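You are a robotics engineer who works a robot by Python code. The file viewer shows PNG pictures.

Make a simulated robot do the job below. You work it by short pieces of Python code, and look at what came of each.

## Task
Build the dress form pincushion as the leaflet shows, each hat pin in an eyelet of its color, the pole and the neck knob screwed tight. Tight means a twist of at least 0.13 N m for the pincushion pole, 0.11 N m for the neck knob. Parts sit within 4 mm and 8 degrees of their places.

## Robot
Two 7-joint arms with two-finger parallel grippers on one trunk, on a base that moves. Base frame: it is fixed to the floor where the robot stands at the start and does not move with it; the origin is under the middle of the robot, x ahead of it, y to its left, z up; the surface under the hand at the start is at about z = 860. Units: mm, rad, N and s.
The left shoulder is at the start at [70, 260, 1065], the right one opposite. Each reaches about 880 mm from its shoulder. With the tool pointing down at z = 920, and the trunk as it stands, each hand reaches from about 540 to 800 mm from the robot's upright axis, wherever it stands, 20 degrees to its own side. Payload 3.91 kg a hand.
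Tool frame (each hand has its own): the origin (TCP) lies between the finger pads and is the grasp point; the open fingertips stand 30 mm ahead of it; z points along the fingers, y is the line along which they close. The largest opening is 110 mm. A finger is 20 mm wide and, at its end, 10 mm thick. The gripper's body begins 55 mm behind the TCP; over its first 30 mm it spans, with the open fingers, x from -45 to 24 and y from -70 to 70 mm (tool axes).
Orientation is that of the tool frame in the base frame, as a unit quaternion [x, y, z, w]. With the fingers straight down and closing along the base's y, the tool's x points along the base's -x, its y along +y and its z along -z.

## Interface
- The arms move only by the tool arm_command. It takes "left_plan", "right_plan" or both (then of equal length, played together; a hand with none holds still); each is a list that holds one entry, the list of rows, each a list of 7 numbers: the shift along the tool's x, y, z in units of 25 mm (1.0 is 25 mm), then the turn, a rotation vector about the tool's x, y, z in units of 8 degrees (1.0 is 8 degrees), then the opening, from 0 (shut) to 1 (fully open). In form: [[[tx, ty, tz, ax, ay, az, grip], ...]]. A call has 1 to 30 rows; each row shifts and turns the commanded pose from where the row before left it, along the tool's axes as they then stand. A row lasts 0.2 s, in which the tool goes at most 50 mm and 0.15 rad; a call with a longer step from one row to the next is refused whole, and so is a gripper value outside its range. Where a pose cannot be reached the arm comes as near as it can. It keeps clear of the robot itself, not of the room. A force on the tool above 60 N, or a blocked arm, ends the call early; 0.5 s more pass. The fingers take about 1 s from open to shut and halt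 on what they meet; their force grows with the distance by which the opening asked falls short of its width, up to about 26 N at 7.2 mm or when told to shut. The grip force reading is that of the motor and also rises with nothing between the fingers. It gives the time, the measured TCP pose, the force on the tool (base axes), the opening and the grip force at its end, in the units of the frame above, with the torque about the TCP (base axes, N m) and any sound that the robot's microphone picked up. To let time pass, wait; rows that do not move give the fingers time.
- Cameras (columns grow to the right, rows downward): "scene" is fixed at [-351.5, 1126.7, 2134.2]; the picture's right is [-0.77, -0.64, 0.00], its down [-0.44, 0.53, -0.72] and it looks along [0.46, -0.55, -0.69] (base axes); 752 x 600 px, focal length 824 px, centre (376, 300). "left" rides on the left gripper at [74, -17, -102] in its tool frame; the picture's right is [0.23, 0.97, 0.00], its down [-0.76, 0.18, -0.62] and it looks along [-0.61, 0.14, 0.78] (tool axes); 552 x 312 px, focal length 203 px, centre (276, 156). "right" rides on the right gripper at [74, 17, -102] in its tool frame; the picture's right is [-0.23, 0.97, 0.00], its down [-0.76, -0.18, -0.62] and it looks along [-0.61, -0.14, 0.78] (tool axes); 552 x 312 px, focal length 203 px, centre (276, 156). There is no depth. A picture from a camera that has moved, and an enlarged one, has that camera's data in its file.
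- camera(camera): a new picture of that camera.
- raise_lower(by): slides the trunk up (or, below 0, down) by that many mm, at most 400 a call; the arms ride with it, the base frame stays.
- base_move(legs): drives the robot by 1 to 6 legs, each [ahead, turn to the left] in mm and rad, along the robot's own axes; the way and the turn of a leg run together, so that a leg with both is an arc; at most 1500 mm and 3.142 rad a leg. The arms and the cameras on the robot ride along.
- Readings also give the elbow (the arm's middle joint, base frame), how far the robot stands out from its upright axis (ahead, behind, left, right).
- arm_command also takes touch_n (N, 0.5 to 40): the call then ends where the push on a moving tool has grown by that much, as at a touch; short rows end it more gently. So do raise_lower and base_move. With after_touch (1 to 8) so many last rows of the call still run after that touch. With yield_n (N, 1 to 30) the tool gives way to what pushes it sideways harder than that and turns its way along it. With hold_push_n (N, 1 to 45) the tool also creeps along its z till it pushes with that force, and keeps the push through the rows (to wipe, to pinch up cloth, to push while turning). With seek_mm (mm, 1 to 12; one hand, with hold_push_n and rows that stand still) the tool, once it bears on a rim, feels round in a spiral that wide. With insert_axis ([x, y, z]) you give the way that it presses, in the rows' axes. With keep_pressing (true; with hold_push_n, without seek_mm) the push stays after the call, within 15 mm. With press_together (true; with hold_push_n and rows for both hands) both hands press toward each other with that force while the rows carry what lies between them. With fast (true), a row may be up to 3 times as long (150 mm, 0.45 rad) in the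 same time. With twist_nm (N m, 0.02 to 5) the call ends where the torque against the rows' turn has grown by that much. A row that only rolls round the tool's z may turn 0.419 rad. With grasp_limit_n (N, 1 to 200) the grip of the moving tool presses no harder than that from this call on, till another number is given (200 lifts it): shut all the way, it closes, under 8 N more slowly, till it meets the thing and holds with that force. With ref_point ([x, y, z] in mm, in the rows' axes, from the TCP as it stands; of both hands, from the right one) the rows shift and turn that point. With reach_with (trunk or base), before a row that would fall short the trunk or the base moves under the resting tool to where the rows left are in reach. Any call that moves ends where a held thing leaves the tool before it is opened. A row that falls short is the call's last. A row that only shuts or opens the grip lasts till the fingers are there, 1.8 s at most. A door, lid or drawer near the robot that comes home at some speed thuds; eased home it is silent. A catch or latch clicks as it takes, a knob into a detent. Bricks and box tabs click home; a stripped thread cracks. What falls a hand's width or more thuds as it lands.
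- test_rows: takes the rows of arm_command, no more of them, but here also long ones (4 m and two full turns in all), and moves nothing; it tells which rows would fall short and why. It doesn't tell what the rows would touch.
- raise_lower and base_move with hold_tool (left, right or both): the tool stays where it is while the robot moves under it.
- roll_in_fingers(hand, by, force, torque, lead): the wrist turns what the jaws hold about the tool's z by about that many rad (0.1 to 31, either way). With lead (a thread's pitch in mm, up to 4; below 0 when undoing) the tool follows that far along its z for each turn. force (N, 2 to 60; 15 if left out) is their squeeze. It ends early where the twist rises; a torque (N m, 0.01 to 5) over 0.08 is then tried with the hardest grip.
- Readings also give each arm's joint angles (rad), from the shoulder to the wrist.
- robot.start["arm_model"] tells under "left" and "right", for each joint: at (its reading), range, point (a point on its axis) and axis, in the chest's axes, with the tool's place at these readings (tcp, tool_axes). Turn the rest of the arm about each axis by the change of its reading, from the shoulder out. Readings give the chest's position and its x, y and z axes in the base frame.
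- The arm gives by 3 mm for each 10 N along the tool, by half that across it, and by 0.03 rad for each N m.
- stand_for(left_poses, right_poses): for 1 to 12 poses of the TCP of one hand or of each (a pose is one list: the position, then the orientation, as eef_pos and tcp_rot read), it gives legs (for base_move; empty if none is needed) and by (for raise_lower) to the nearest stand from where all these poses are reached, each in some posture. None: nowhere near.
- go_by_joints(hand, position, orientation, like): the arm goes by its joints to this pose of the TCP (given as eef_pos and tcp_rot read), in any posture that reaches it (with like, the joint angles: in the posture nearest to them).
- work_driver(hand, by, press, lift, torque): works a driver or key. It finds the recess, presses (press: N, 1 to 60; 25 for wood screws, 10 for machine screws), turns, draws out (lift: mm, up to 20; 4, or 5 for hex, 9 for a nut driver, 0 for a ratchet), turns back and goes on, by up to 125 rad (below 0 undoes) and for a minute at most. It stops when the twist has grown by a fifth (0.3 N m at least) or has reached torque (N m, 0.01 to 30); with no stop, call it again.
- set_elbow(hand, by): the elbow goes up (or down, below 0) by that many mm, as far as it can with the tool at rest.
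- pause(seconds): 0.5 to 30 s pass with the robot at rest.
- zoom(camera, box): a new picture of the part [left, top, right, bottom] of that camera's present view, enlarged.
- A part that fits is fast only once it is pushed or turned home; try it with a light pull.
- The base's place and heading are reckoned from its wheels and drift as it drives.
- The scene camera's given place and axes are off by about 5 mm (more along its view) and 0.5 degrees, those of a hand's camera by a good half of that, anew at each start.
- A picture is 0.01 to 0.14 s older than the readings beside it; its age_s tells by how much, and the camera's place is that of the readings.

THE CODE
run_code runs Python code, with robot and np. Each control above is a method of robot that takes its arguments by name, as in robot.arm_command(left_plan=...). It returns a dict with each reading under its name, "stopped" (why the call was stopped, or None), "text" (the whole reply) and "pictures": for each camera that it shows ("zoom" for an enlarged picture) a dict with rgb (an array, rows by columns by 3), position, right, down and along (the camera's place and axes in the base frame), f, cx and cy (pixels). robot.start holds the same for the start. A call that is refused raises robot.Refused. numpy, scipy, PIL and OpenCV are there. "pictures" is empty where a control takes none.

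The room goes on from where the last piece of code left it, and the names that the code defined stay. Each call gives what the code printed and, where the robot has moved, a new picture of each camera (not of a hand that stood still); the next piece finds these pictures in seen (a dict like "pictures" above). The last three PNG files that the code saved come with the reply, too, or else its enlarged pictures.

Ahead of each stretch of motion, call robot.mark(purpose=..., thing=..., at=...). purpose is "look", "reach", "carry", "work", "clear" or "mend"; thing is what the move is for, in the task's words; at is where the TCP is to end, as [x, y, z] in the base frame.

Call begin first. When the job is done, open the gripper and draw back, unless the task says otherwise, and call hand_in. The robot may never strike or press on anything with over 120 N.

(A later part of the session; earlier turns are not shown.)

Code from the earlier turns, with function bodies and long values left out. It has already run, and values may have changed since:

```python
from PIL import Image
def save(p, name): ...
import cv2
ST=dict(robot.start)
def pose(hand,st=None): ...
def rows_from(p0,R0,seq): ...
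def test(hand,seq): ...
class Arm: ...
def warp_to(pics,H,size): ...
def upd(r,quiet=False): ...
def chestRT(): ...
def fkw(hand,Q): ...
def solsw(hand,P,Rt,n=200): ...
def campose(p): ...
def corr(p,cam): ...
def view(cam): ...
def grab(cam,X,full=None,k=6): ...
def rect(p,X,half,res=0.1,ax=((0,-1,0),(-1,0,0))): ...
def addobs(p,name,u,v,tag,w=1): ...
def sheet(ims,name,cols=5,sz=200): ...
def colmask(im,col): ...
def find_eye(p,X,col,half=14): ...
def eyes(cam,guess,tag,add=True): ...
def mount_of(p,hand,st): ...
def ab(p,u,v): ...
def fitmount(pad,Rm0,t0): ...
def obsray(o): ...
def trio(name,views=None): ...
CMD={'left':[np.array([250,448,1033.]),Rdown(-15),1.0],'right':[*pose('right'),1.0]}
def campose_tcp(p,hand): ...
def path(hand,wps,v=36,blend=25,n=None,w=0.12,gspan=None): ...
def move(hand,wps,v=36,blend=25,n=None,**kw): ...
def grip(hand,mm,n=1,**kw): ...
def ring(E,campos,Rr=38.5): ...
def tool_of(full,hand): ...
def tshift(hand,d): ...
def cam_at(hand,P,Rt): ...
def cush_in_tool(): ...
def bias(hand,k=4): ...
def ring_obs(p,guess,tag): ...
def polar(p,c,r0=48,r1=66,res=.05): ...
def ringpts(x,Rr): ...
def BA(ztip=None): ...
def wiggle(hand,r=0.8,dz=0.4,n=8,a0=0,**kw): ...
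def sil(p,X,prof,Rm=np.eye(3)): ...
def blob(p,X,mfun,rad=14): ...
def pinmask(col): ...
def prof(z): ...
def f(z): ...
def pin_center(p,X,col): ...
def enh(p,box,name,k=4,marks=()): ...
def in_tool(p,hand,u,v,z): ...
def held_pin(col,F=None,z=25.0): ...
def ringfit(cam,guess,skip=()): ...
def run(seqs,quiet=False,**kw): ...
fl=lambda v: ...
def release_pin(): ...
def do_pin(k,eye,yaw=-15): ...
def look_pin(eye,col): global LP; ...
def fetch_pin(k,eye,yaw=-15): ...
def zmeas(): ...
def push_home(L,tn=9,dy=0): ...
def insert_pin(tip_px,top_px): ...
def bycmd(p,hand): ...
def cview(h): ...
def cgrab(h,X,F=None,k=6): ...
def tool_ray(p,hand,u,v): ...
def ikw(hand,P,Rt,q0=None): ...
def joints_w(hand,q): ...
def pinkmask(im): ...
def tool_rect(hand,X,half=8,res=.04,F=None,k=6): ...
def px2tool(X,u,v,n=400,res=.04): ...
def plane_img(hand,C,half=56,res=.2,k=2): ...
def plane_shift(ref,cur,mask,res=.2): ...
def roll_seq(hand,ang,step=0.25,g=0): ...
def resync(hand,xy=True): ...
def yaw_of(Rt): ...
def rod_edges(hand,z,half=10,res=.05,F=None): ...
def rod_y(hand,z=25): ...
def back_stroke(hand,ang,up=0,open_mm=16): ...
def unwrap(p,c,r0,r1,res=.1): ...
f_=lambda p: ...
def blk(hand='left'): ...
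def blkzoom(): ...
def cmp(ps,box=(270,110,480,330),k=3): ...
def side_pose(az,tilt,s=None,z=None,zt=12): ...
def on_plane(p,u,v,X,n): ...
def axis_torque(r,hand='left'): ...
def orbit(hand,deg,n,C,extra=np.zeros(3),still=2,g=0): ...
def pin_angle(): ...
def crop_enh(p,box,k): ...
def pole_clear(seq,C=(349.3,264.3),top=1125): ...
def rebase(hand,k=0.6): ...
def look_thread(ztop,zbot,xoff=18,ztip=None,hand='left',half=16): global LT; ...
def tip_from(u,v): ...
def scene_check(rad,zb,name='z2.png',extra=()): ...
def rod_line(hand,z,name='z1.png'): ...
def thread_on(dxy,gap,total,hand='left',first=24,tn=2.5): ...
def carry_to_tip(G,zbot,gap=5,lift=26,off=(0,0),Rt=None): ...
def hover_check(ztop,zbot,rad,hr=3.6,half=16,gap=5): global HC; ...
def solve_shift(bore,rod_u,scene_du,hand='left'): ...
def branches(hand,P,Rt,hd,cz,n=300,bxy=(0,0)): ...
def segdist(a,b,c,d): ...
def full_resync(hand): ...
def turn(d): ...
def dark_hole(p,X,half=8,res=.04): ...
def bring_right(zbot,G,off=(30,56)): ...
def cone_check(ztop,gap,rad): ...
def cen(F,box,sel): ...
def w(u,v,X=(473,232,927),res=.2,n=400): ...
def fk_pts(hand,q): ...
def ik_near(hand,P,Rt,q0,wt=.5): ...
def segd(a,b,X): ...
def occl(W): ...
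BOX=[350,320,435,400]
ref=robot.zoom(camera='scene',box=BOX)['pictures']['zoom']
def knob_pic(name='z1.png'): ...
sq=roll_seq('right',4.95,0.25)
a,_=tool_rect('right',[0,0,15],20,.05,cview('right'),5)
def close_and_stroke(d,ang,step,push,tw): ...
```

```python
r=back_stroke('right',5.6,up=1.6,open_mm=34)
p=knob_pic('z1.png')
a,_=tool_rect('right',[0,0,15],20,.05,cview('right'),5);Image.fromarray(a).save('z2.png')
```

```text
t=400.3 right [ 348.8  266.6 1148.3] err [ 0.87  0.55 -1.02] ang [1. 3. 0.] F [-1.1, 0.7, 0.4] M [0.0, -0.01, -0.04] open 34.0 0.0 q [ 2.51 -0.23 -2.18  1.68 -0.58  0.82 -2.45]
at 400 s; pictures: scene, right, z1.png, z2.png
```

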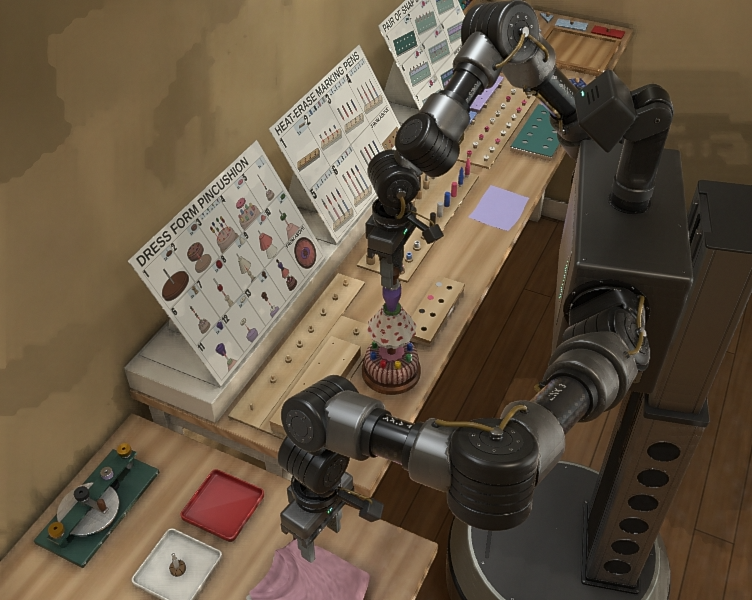

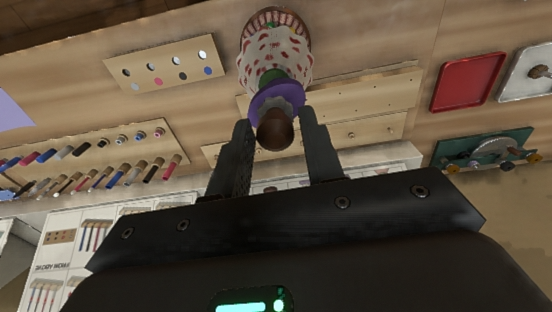

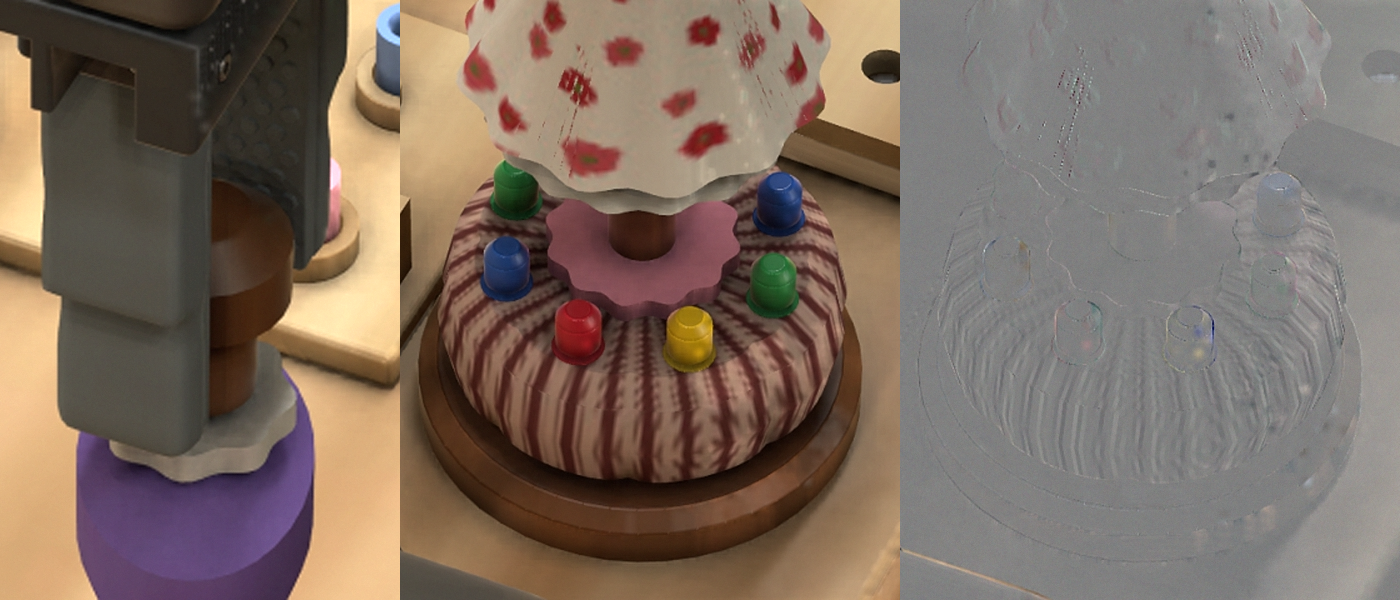

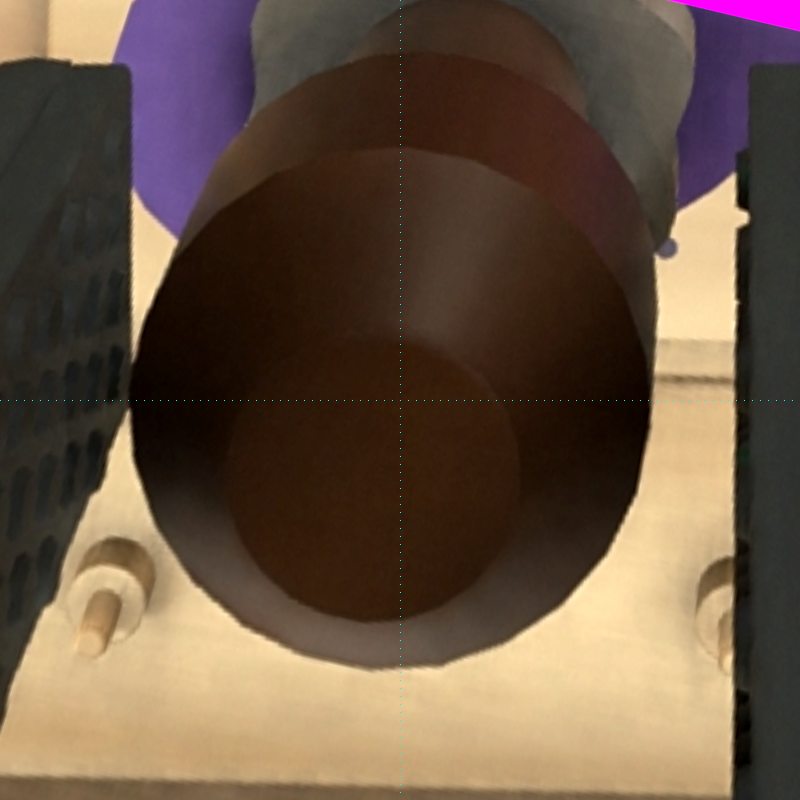

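```python
r=close_and_stroke([0,0,0],5.6,0.2,9,0.16)
print(r['stopped'])
p=knob_pic()
```

```text
t=401.3 right [ 348.3  266.5 1148.1] err [ 0.36  0.43 -1.23] ang [1. 3. 0.] F [1.1, -0.8, 1.6] M [-0.03, -0.06, 0.0] open 24.4 26.0 q [ 2.51 -0.23 -2.18  1.68 -0.58  0.82 -2.45]
t=407.4 right [ 346.6  267.7 1145.6] err [-0.9   1.42 -3.74] ang [3. 1. 4.] F [-0.5, 1.1, 8.3] M [-0.01, 0.02, 0.04] open 24.5 25.6 q [ 2.1  -0.14 -1.58  1.54 -1.48  0.53  2.81]
  resync right
None
at 407 s; pictures: scene, right, z1.png
```

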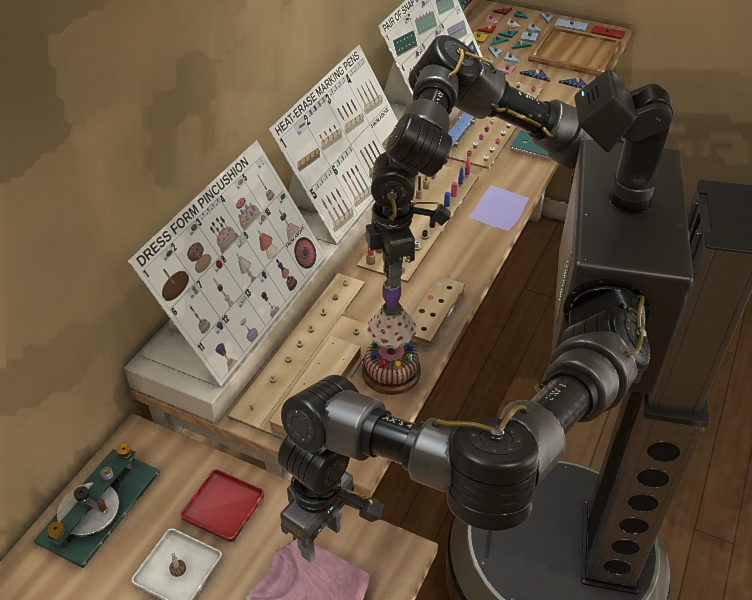

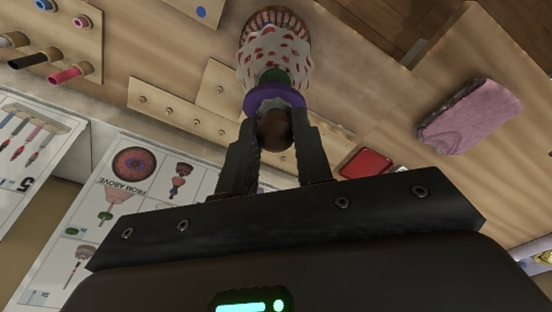

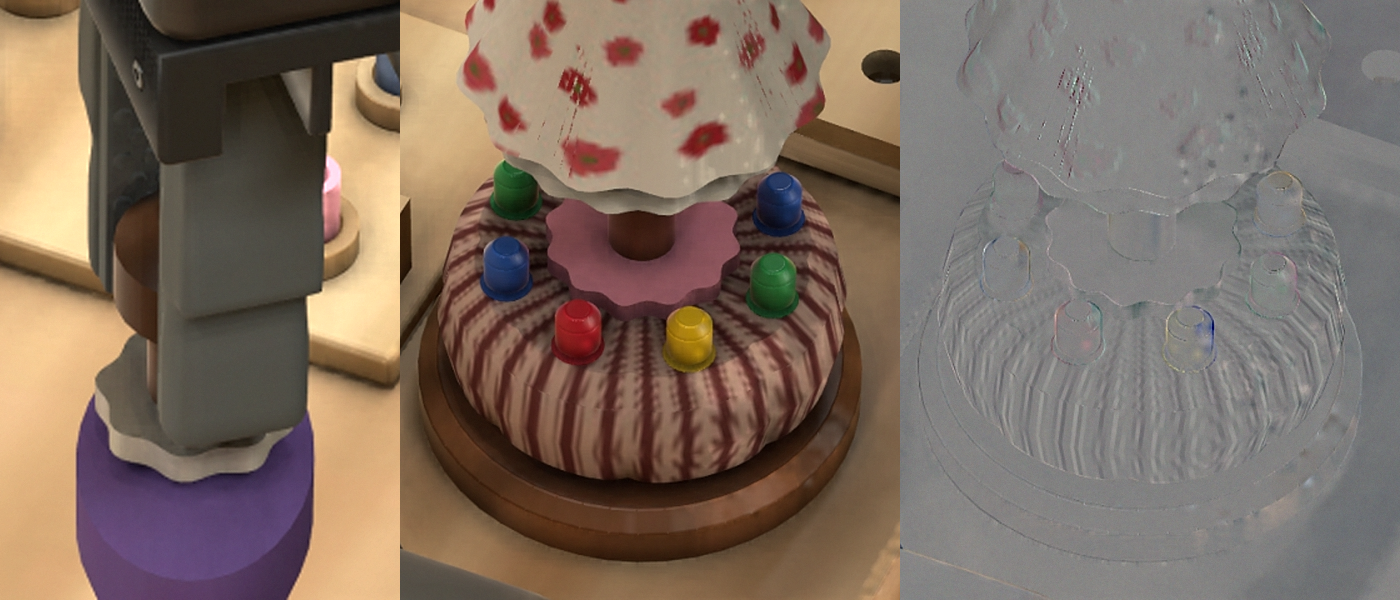

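```python
r=back_stroke('right',5.6,up=3.0,open_mm=34)
p=knob_pic('z1.png')
a,_=tool_rect('right',[0,0,15],20,.05,cview('right'),5);Image.fromarray(a).save('z2.png')
```

```text
t=411.8 right [ 347.4  265.9 1145.6] err [ 0.67 -2.01 -3.64] ang [-4.  1. -5.] F [0.1, 0.5, 0.0] M [0.01, 0.0, -0.01] open 34.5 0.1 q [ 2.52 -0.23 -2.19  1.69 -0.56  0.82 -2.44]
  resync right
at 412 s; pictures: scene, right, z1.png, z2.png
```

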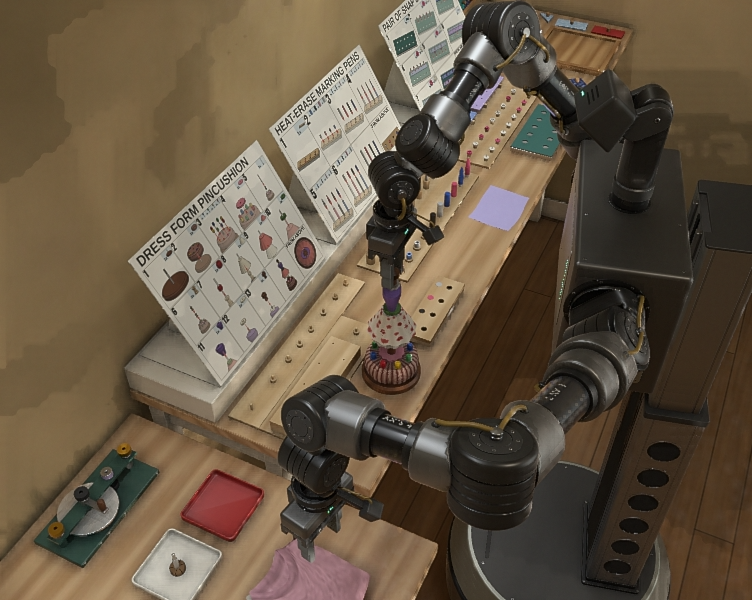

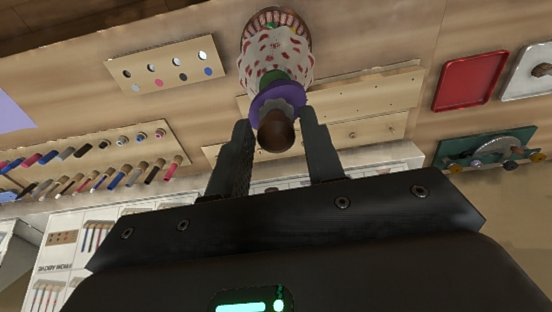

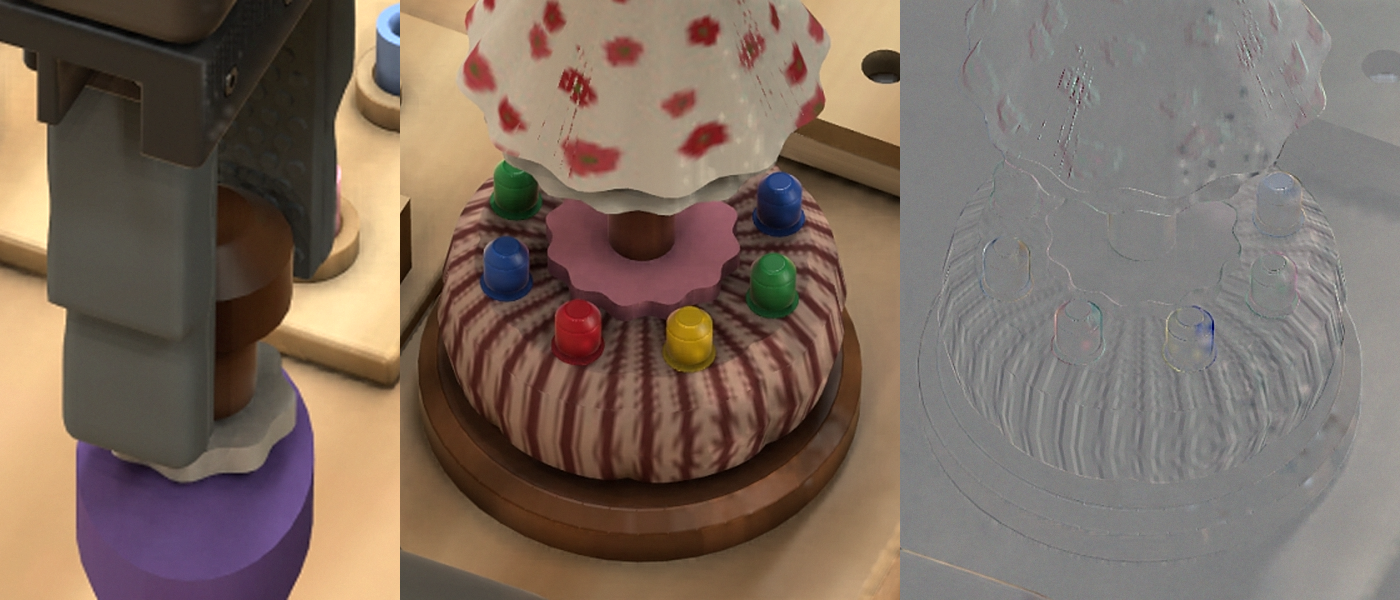

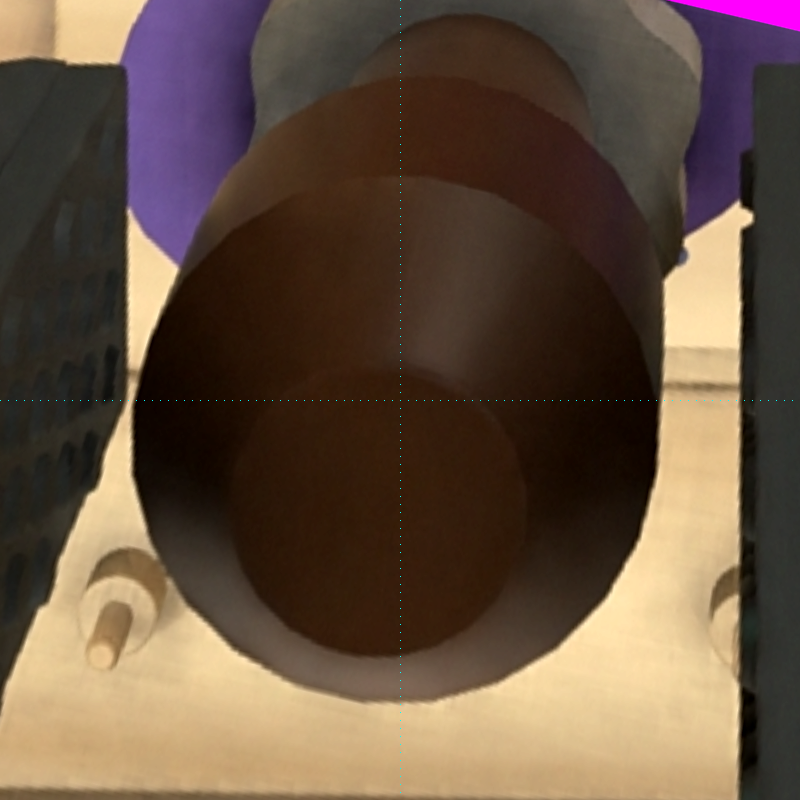

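```python
r=close_and_stroke([0,0,-1.0],5.6,0.19,10,0.17)
print(r['stopped'])
p=knob_pic()
```

```text
t=412.4 right [ 346.7  267.6 1144.8] err [-0.1   1.47 -1.34] ang [ 0.  1. -1.] F [-0.3, -0.4, 0.0] M [-0.03, -0.02, 0.0] open 24.6 25.9 q [ 2.52 -0.23 -2.19  1.68 -0.56  0.82 -2.44]
t=418.9 right [ 346.9  267.7 1145.6] err [ 0.08  1.92 -1.31] ang [ 6.  2. -4.] F [-0.5, 1.0, 8.9] M [-0.08, -0.05, 0.03] open 24.5 25.8 q [ 2.1  -0.14 -1.59  1.54 -1.48  0.52  2.81]
None
at 419 s; pictures: scene, right, z1.png
```

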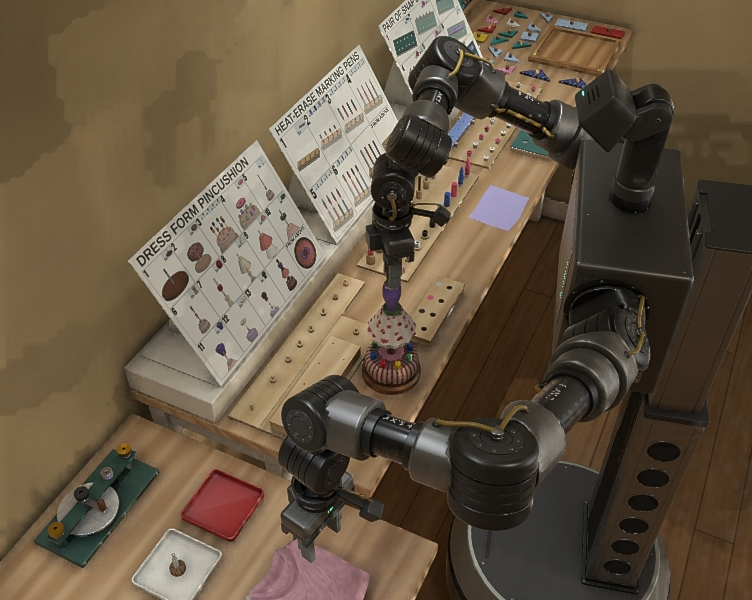

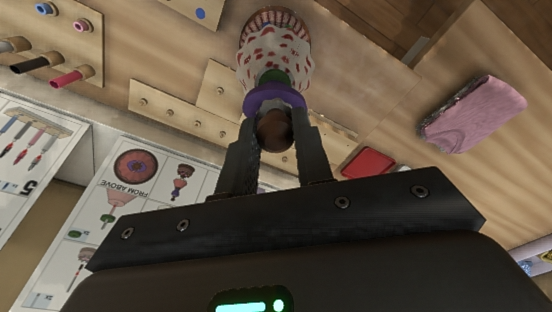

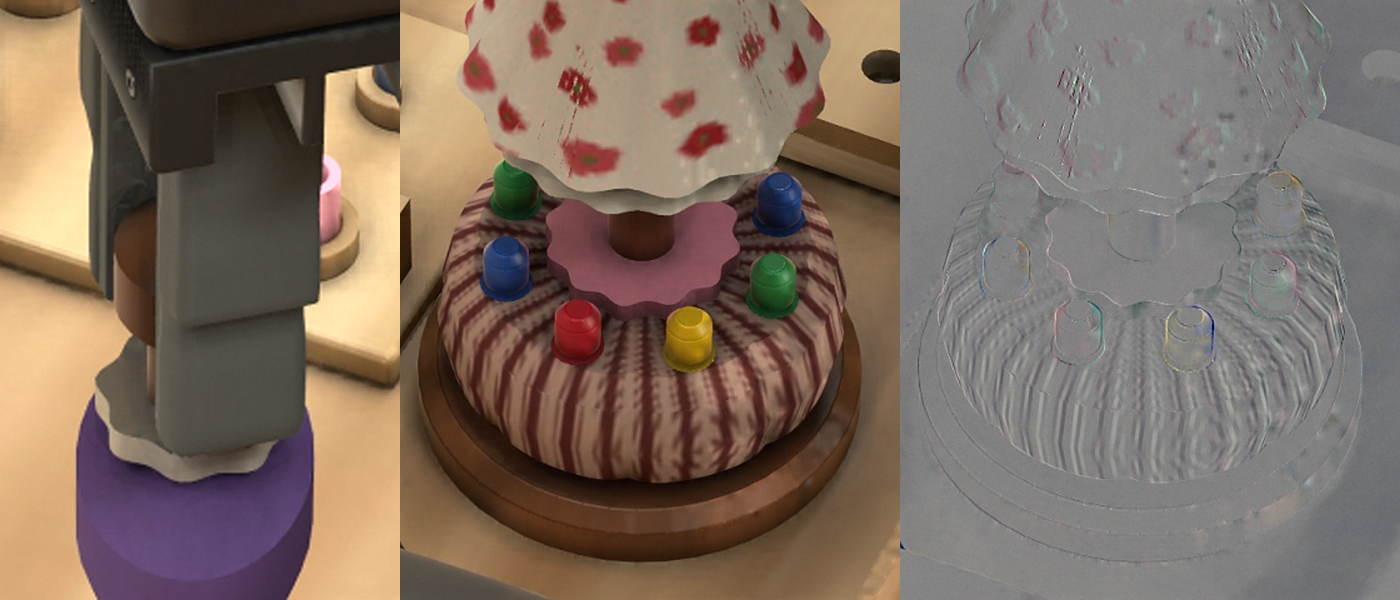

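```python
r=back_stroke('right',5.6,up=3.6,open_mm=34)
p=knob_pic('z1.png')
a,_=tool_rect('right',[0,0,15],20,.05,cview('right'),5);Image.fromarray(a).save('z2.png')
```

```text
t=423.4 right [ 348.2  267.5 1143.3] err [ 0.39  1.03 -5.18] ang [2. 0. 1.] F [-0.3, 0.2, -0.6] M [0.02, 0.01, 0.0] open 33.6 0.1 q [ 2.52 -0.24 -2.2   1.69 -0.54  0.81 -2.43]
  resync right
at 423 s; pictures: scene, right, z1.png, z2.png
```

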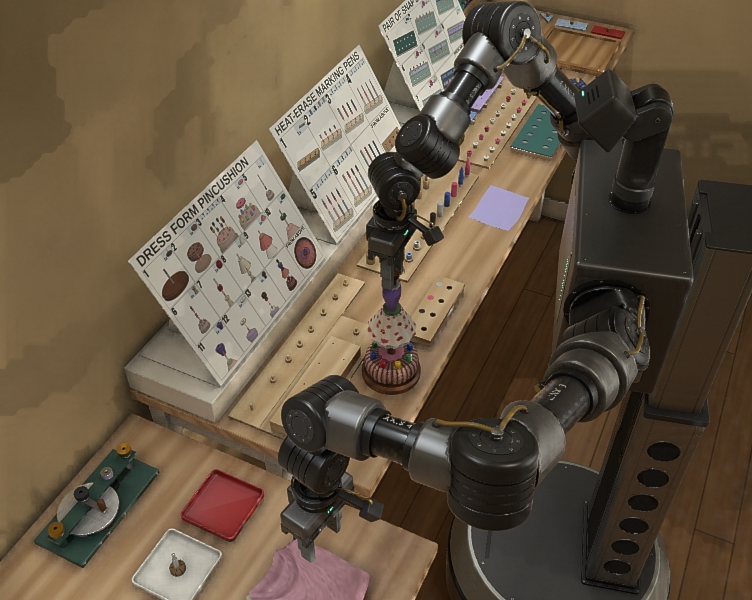

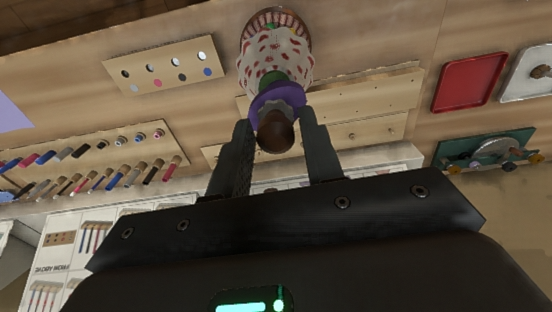

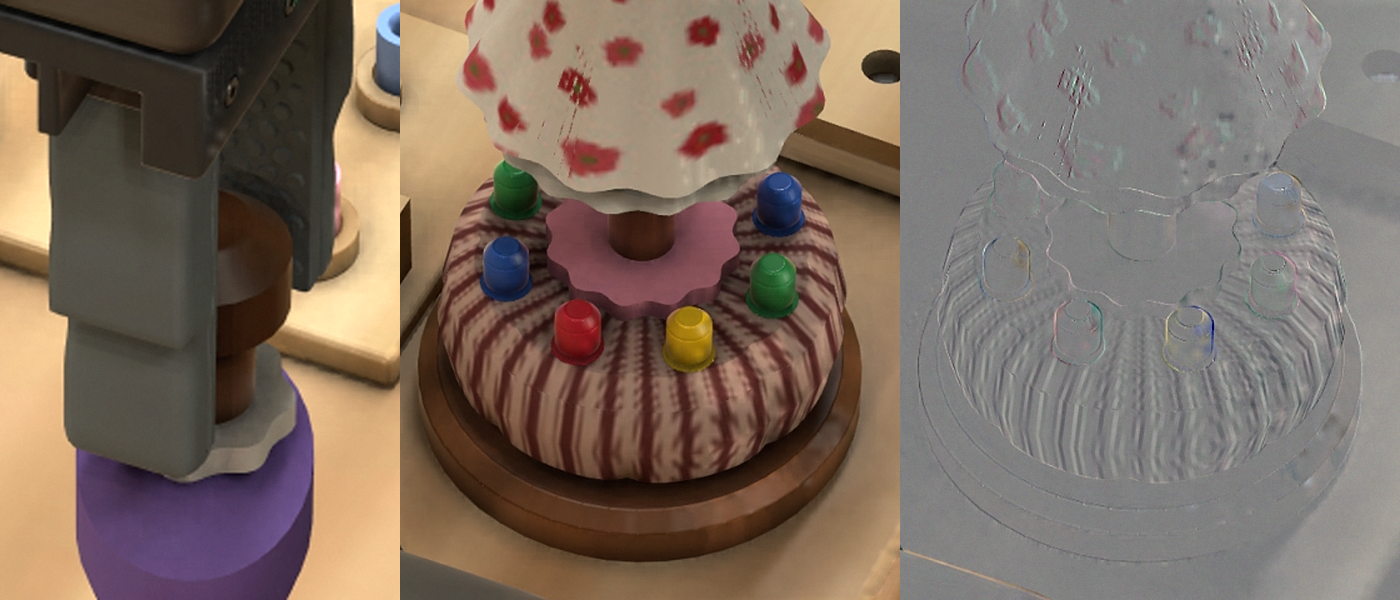

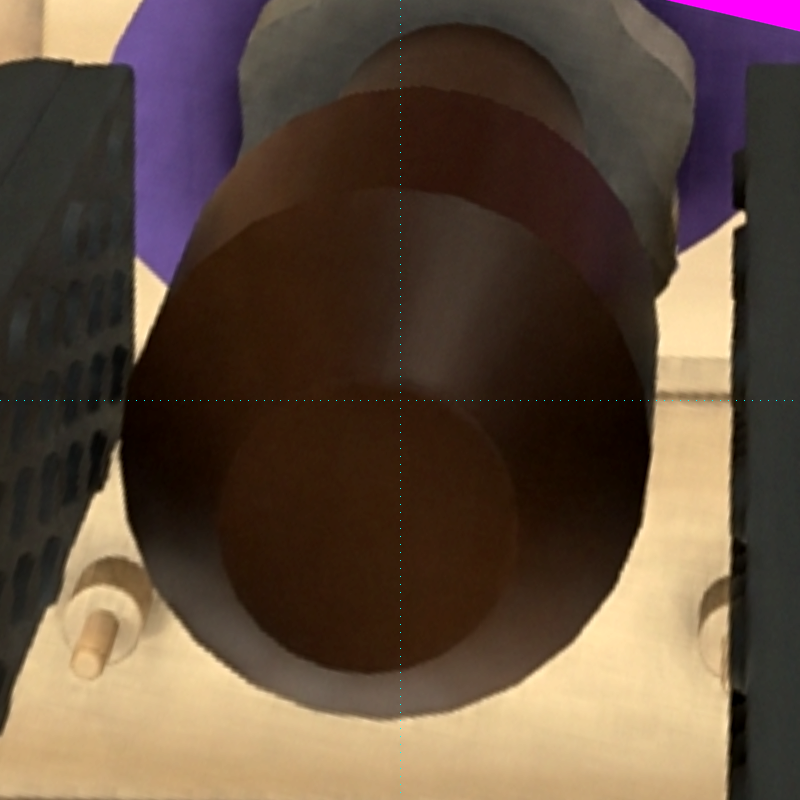

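```python
r=close_and_stroke([0,0,-1.5],4.5,0.15,11,0.17)
print(r['stopped'])
p=knob_pic()
```

```text
t=424.1 right [ 347.5  266.8 1145.5] err [-0.3   0.09  0.66] ang [-2. -0. -2.] F [-1.4, -0.3, -0.3] M [-0.04, 0.01, 0.06] open 25.1 25.6 q [ 2.52 -0.24 -2.2   1.69 -0.54  0.82 -2.43]
t=431.3 right [ 346.5  266.6 1142.5] err [-1.55 -0.32 -2.3 ] ang [  1.  -2. 324.] F [-0.1, 0.2, 0.7] M [-0.03, 0.04, -0.1] open 24.3 25.6 q [ 2.11 -0.14 -1.61  1.56 -1.45  0.53  1.4 ]
  resync right
   ['stopped in row 30 (right hand): the torque grew by the amount asked; the commanded pose is now the measured one']
stopped in row 30 (right hand): the torque grew by the amount asked; the commanded pose is now the measured one
at 431 s; pictures: scene, right, z1.png
```

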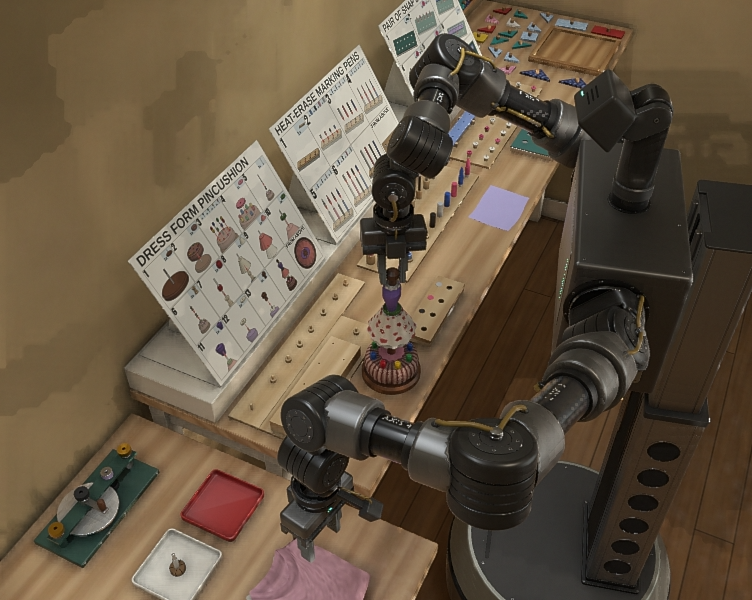

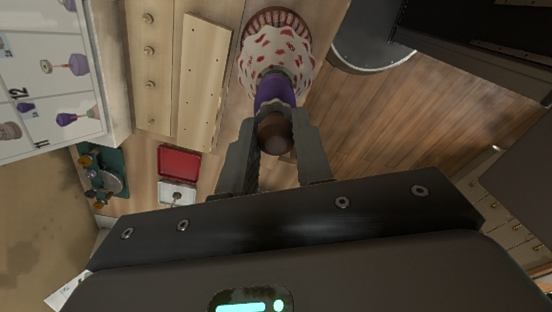

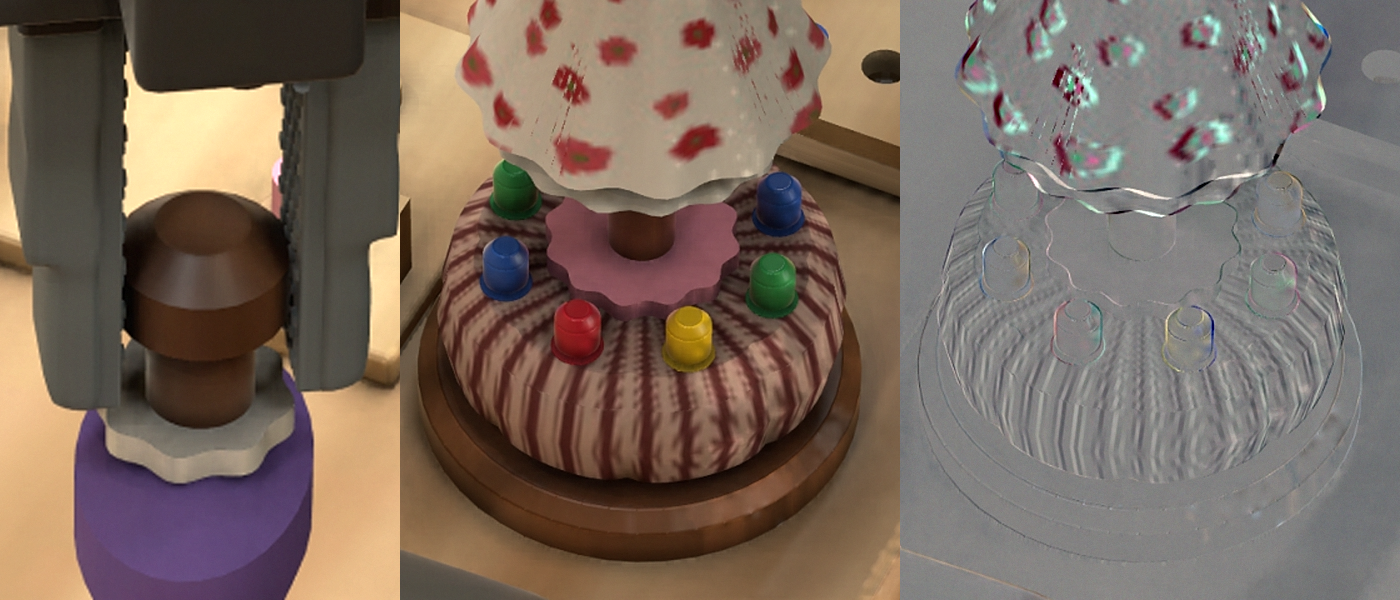

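```python
r=robot.pause(seconds=1.0);upd(r,True)
print(r['right_ft_force'],r['right_moment'],r['right_joint angles'],r['right_opening'])
print([l for l in r['text'].split('\n') if 'right' in l or 'heard' in l or 'mean' in l])
p=knob_pic()
```

```text
[0.4, -0.5, 0.1] [-0.02, -0.01, -0.01] [2.114, -0.141, -1.611, 1.56, -1.447, 0.536, 1.4] 24.3
['left_mean force: [0.16, -0.13, -0.09]', 'right_eef_pos: [346.5, 266.6, 1142.5]', 'right_tcp_rot: [0.932, -0.362, -0.001, -0.001]', 'right_ft_force: [0.4, -0.5, 0.1]', 'right_mean force: [-0.21, -0.9, 0.13]', 'right_moment: [-0.02, -0.01, -0.01]', 'right_opening: 24.3', 'right_grasp_force: 25.7', 'right_joint angles: [2.114, -0.141, -1.611, 1.56, -1.447, 0.536, 1.4]', 'right_elbow: [424.7, 32.8, 1407.6]']
at 432 s; pictures: scene, z1.png
```

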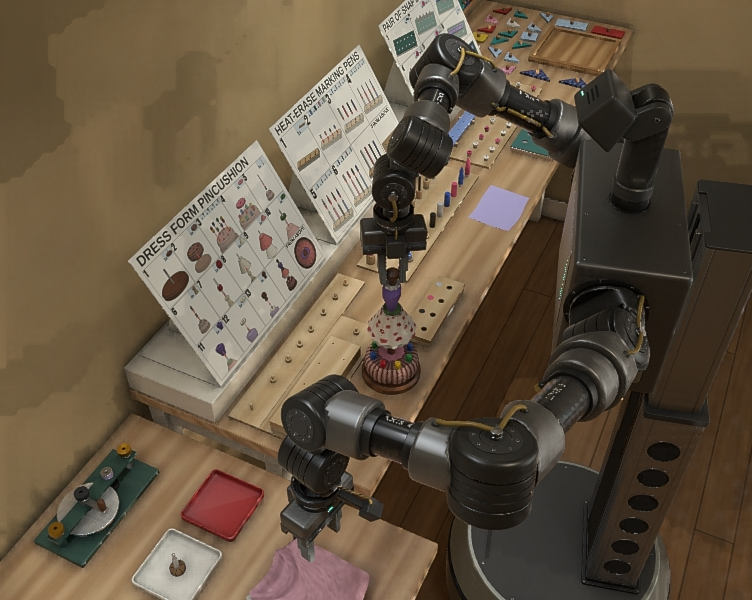

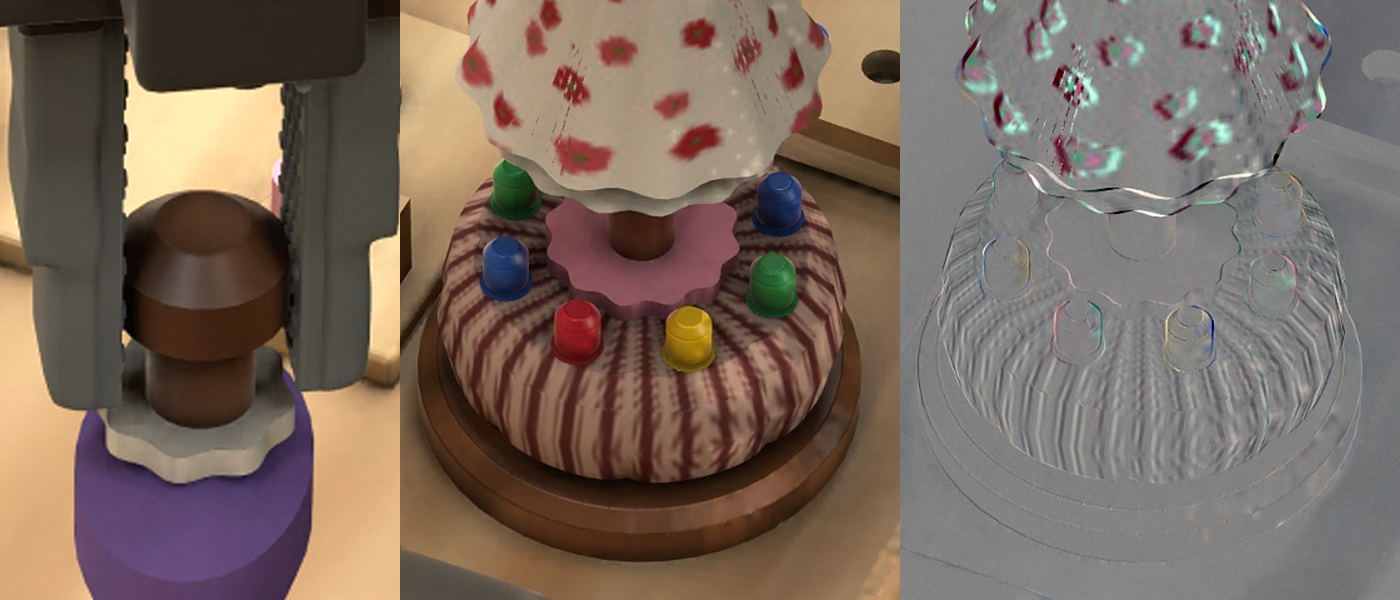

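```python
P,Rt,_=CMD['right'];q7a=r['right_joint angles'][6];ya=yaw_of(pose('right')[1])
sq=[(P,Rt,0)]*5+roll_seq('right',0.6,0.025)
r=run({'right':sq},hold_push_n=11,twist_nm=0.17)
print(r['stopped'],'turned',np.radians(ya-yaw_of(pose('right')[1])))
p=knob_pic()
```

```text
t=434.2 right [ 346.9  266.8 1142.4] err [ 0.93 -0.14 -0.28] ang [  4.  -5. 586.] F [0.0, -2.1, -0.2] M [-0.09, 0.07, -0.1] open 24.3 26.3 q [ 2.11 -0.14 -1.61  1.56 -1.45  0.53  1.42]
  resync right
   ['stopped in row 8 (right hand): the torque grew by the amount asked; the commanded pose is now the measured one']
stopped in row 8 (right hand): the torque grew by the amount asked; the commanded pose is now the measured one turned 0.012617518847472692
at 434 s; pictures: scene, z1.png
```

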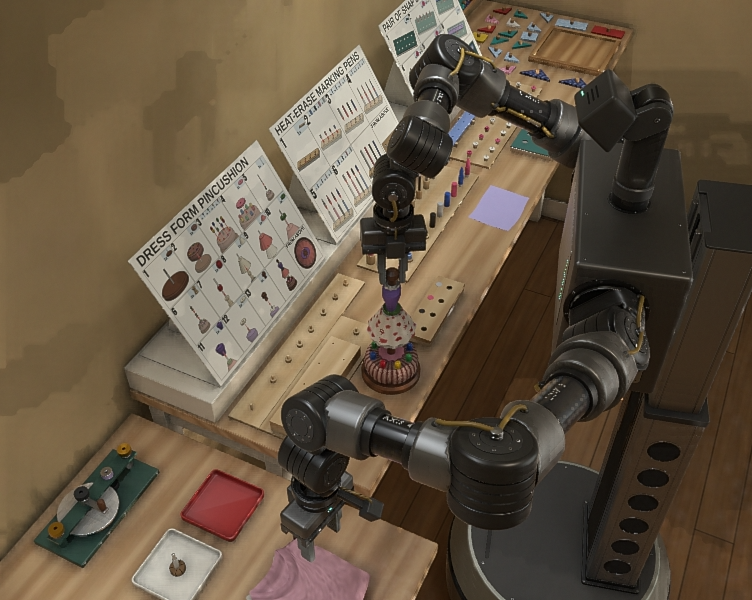

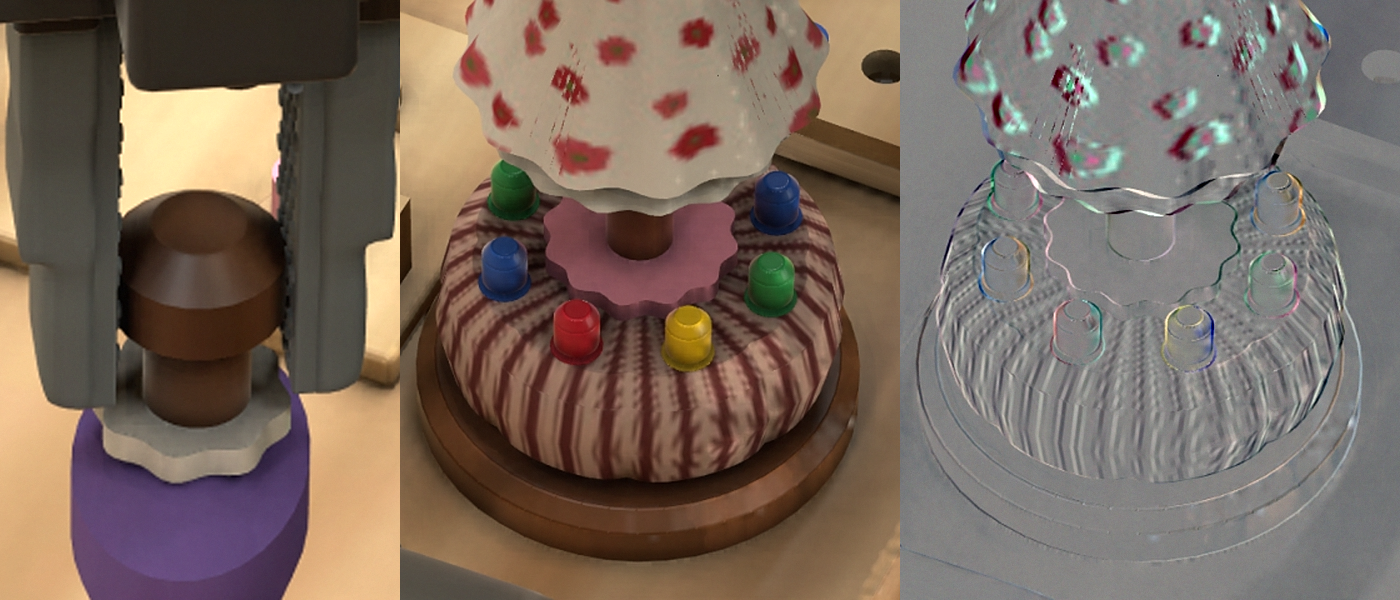

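```python
robot.mark(purpose="clear",thing="neck knob",at=[430,110,1215.])
r=grip('right',46)
p0=CMD['right'][0];Rn=CMD['right'][1]
sr=path('right',[(p0+[0,0,62],None,None),([430,110,1215],None,60/110)],v=32,blend=18)
for p_,Rm,g in sr[:6]: print(np.round(Rm.T@(np.array([347,266.8,1138.])-p_),1))
t=robot.test_rows(right_plan=[rows_from(*CMD['right'][:2],sr)])['text'];print(t);assert 'every row' in t
r=run({'right':sr})
p=corr(robot.zoom(camera='scene',box=[325,262,455,398])['pictures']['zoom'],'scene');Image.fromarray(np.clip(np.asarray(p['rgb'])*1.5,0,255).astype(np.uint8)).save('z1.png')
p2=robot.zoom(camera='scene',box=[125,135,325,390])['pictures']['zoom'];save(p2,'z2.png')
```

```text
t=435.0 right [ 346.9  267.5 1142.4] err [-0.01  0.54 -0.05] ang [ 0. -0.  0.] F [0.0, 0.1, 0.4] M [0.01, 0.01, 0.02] open 46.1 0.0 q [ 2.11 -0.14 -1.61  1.56 -1.45  0.53  1.42]
[-0.6  0.2 15.8]
[-0.5  0.3 38.7]
[-5.7 -1.4 63.2]
[-30.5  -9.9  68.5]
[-58.6 -19.5  70.4]
[-86.7 -29.2  72.4]
every row is in reach
t=437.5 right [ 430.9  109.6 1212.4] err [ 0.47 -0.55 -1.66] ang [4. 0. 0.] F [-0.1, 0.8, 0.1] M [0.01, -0.01, 0.05] open 59.4 0.0 q [ 2.47  0.29 -1.91  1.94 -1.18  0.76  1.36]
at 438 s; pictures: scene, right, z1.png, z2.png
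```

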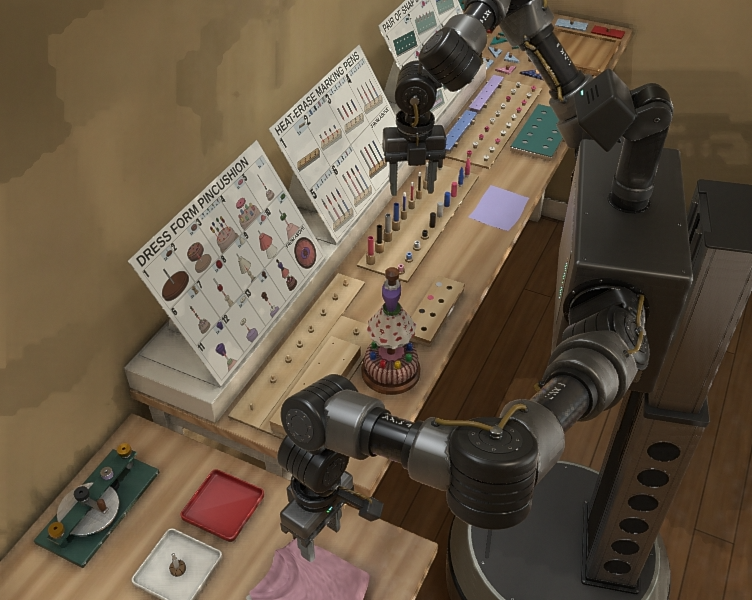

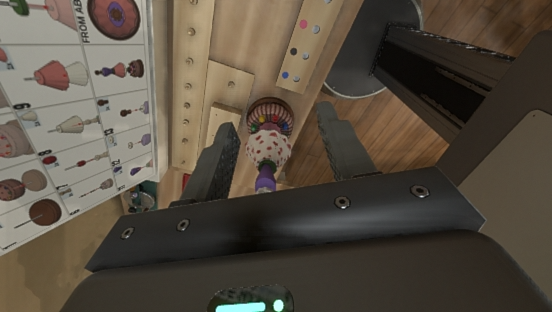

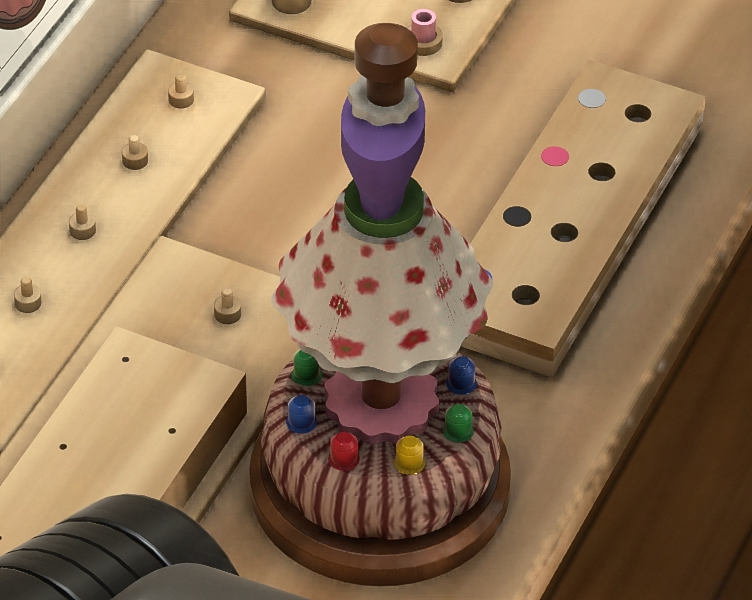

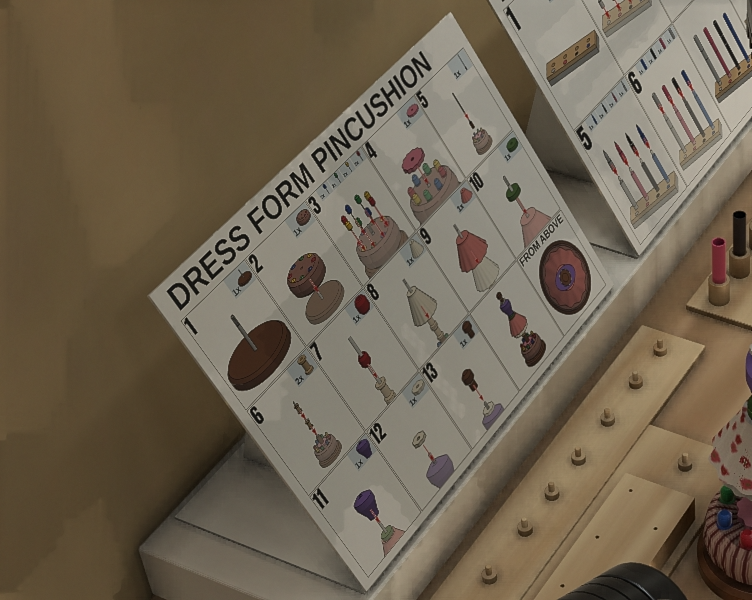

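```python
p=robot.zoom(camera='right',box=[215,88,325,198])['pictures']['zoom'];Image.fromarray(cv2.resize(np.clip(np.asarray(p['rgb'])*1.5,0,255).astype(np.uint8),None,fx=2,fy=2)).save('z1.png')
p=robot.zoom(camera='right',box=[244,105,298,137])['pictures']['zoom'];Image.fromarray(cv2.resize(np.clip(np.asarray(p['rgb'])*1.6,0,255).astype(np.uint8),None,fx=2,fy=2)).save('z2.png')
print(ST['left_opening'],ST['right_opening'])
```

```text
50.2 59.4
at 438 s; pictures: z1.png, z2.png
```

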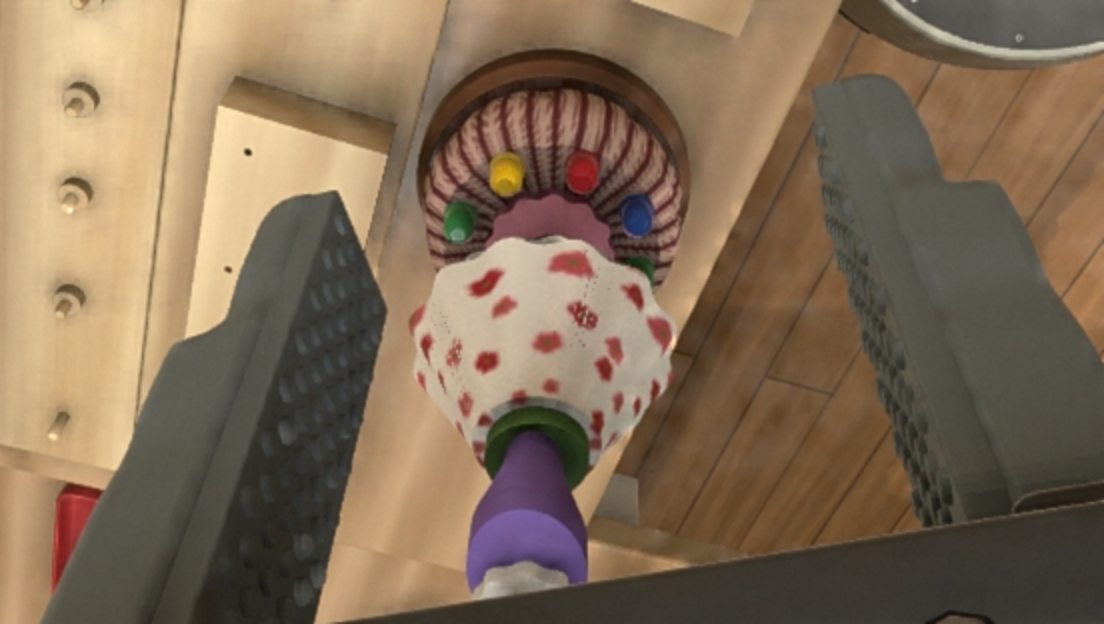

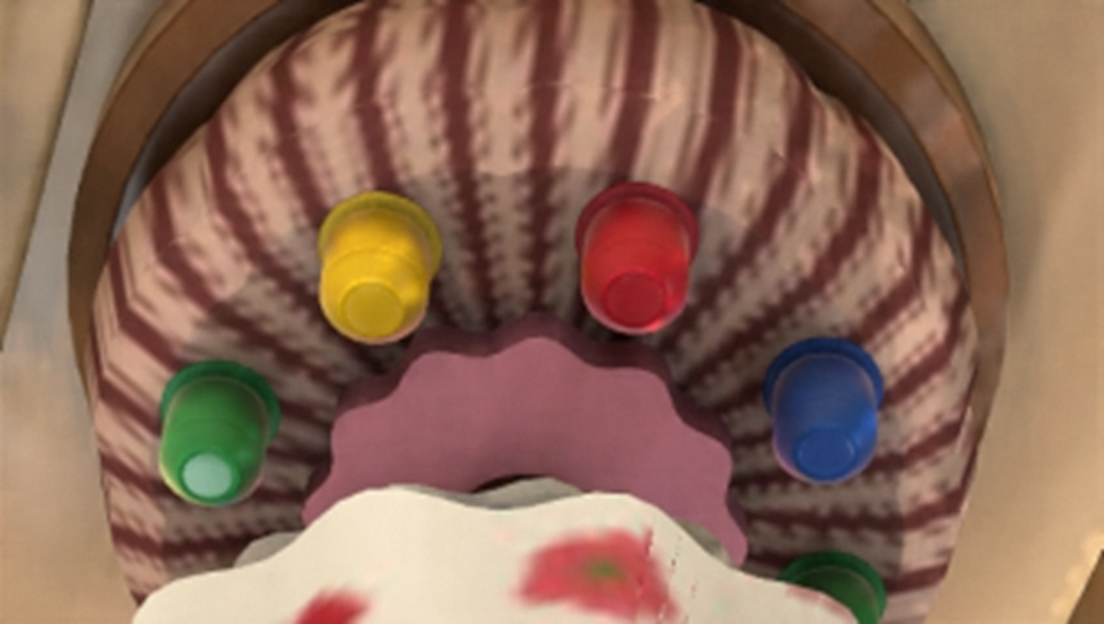

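Request:
hand_in()

```text
Handed in.
```

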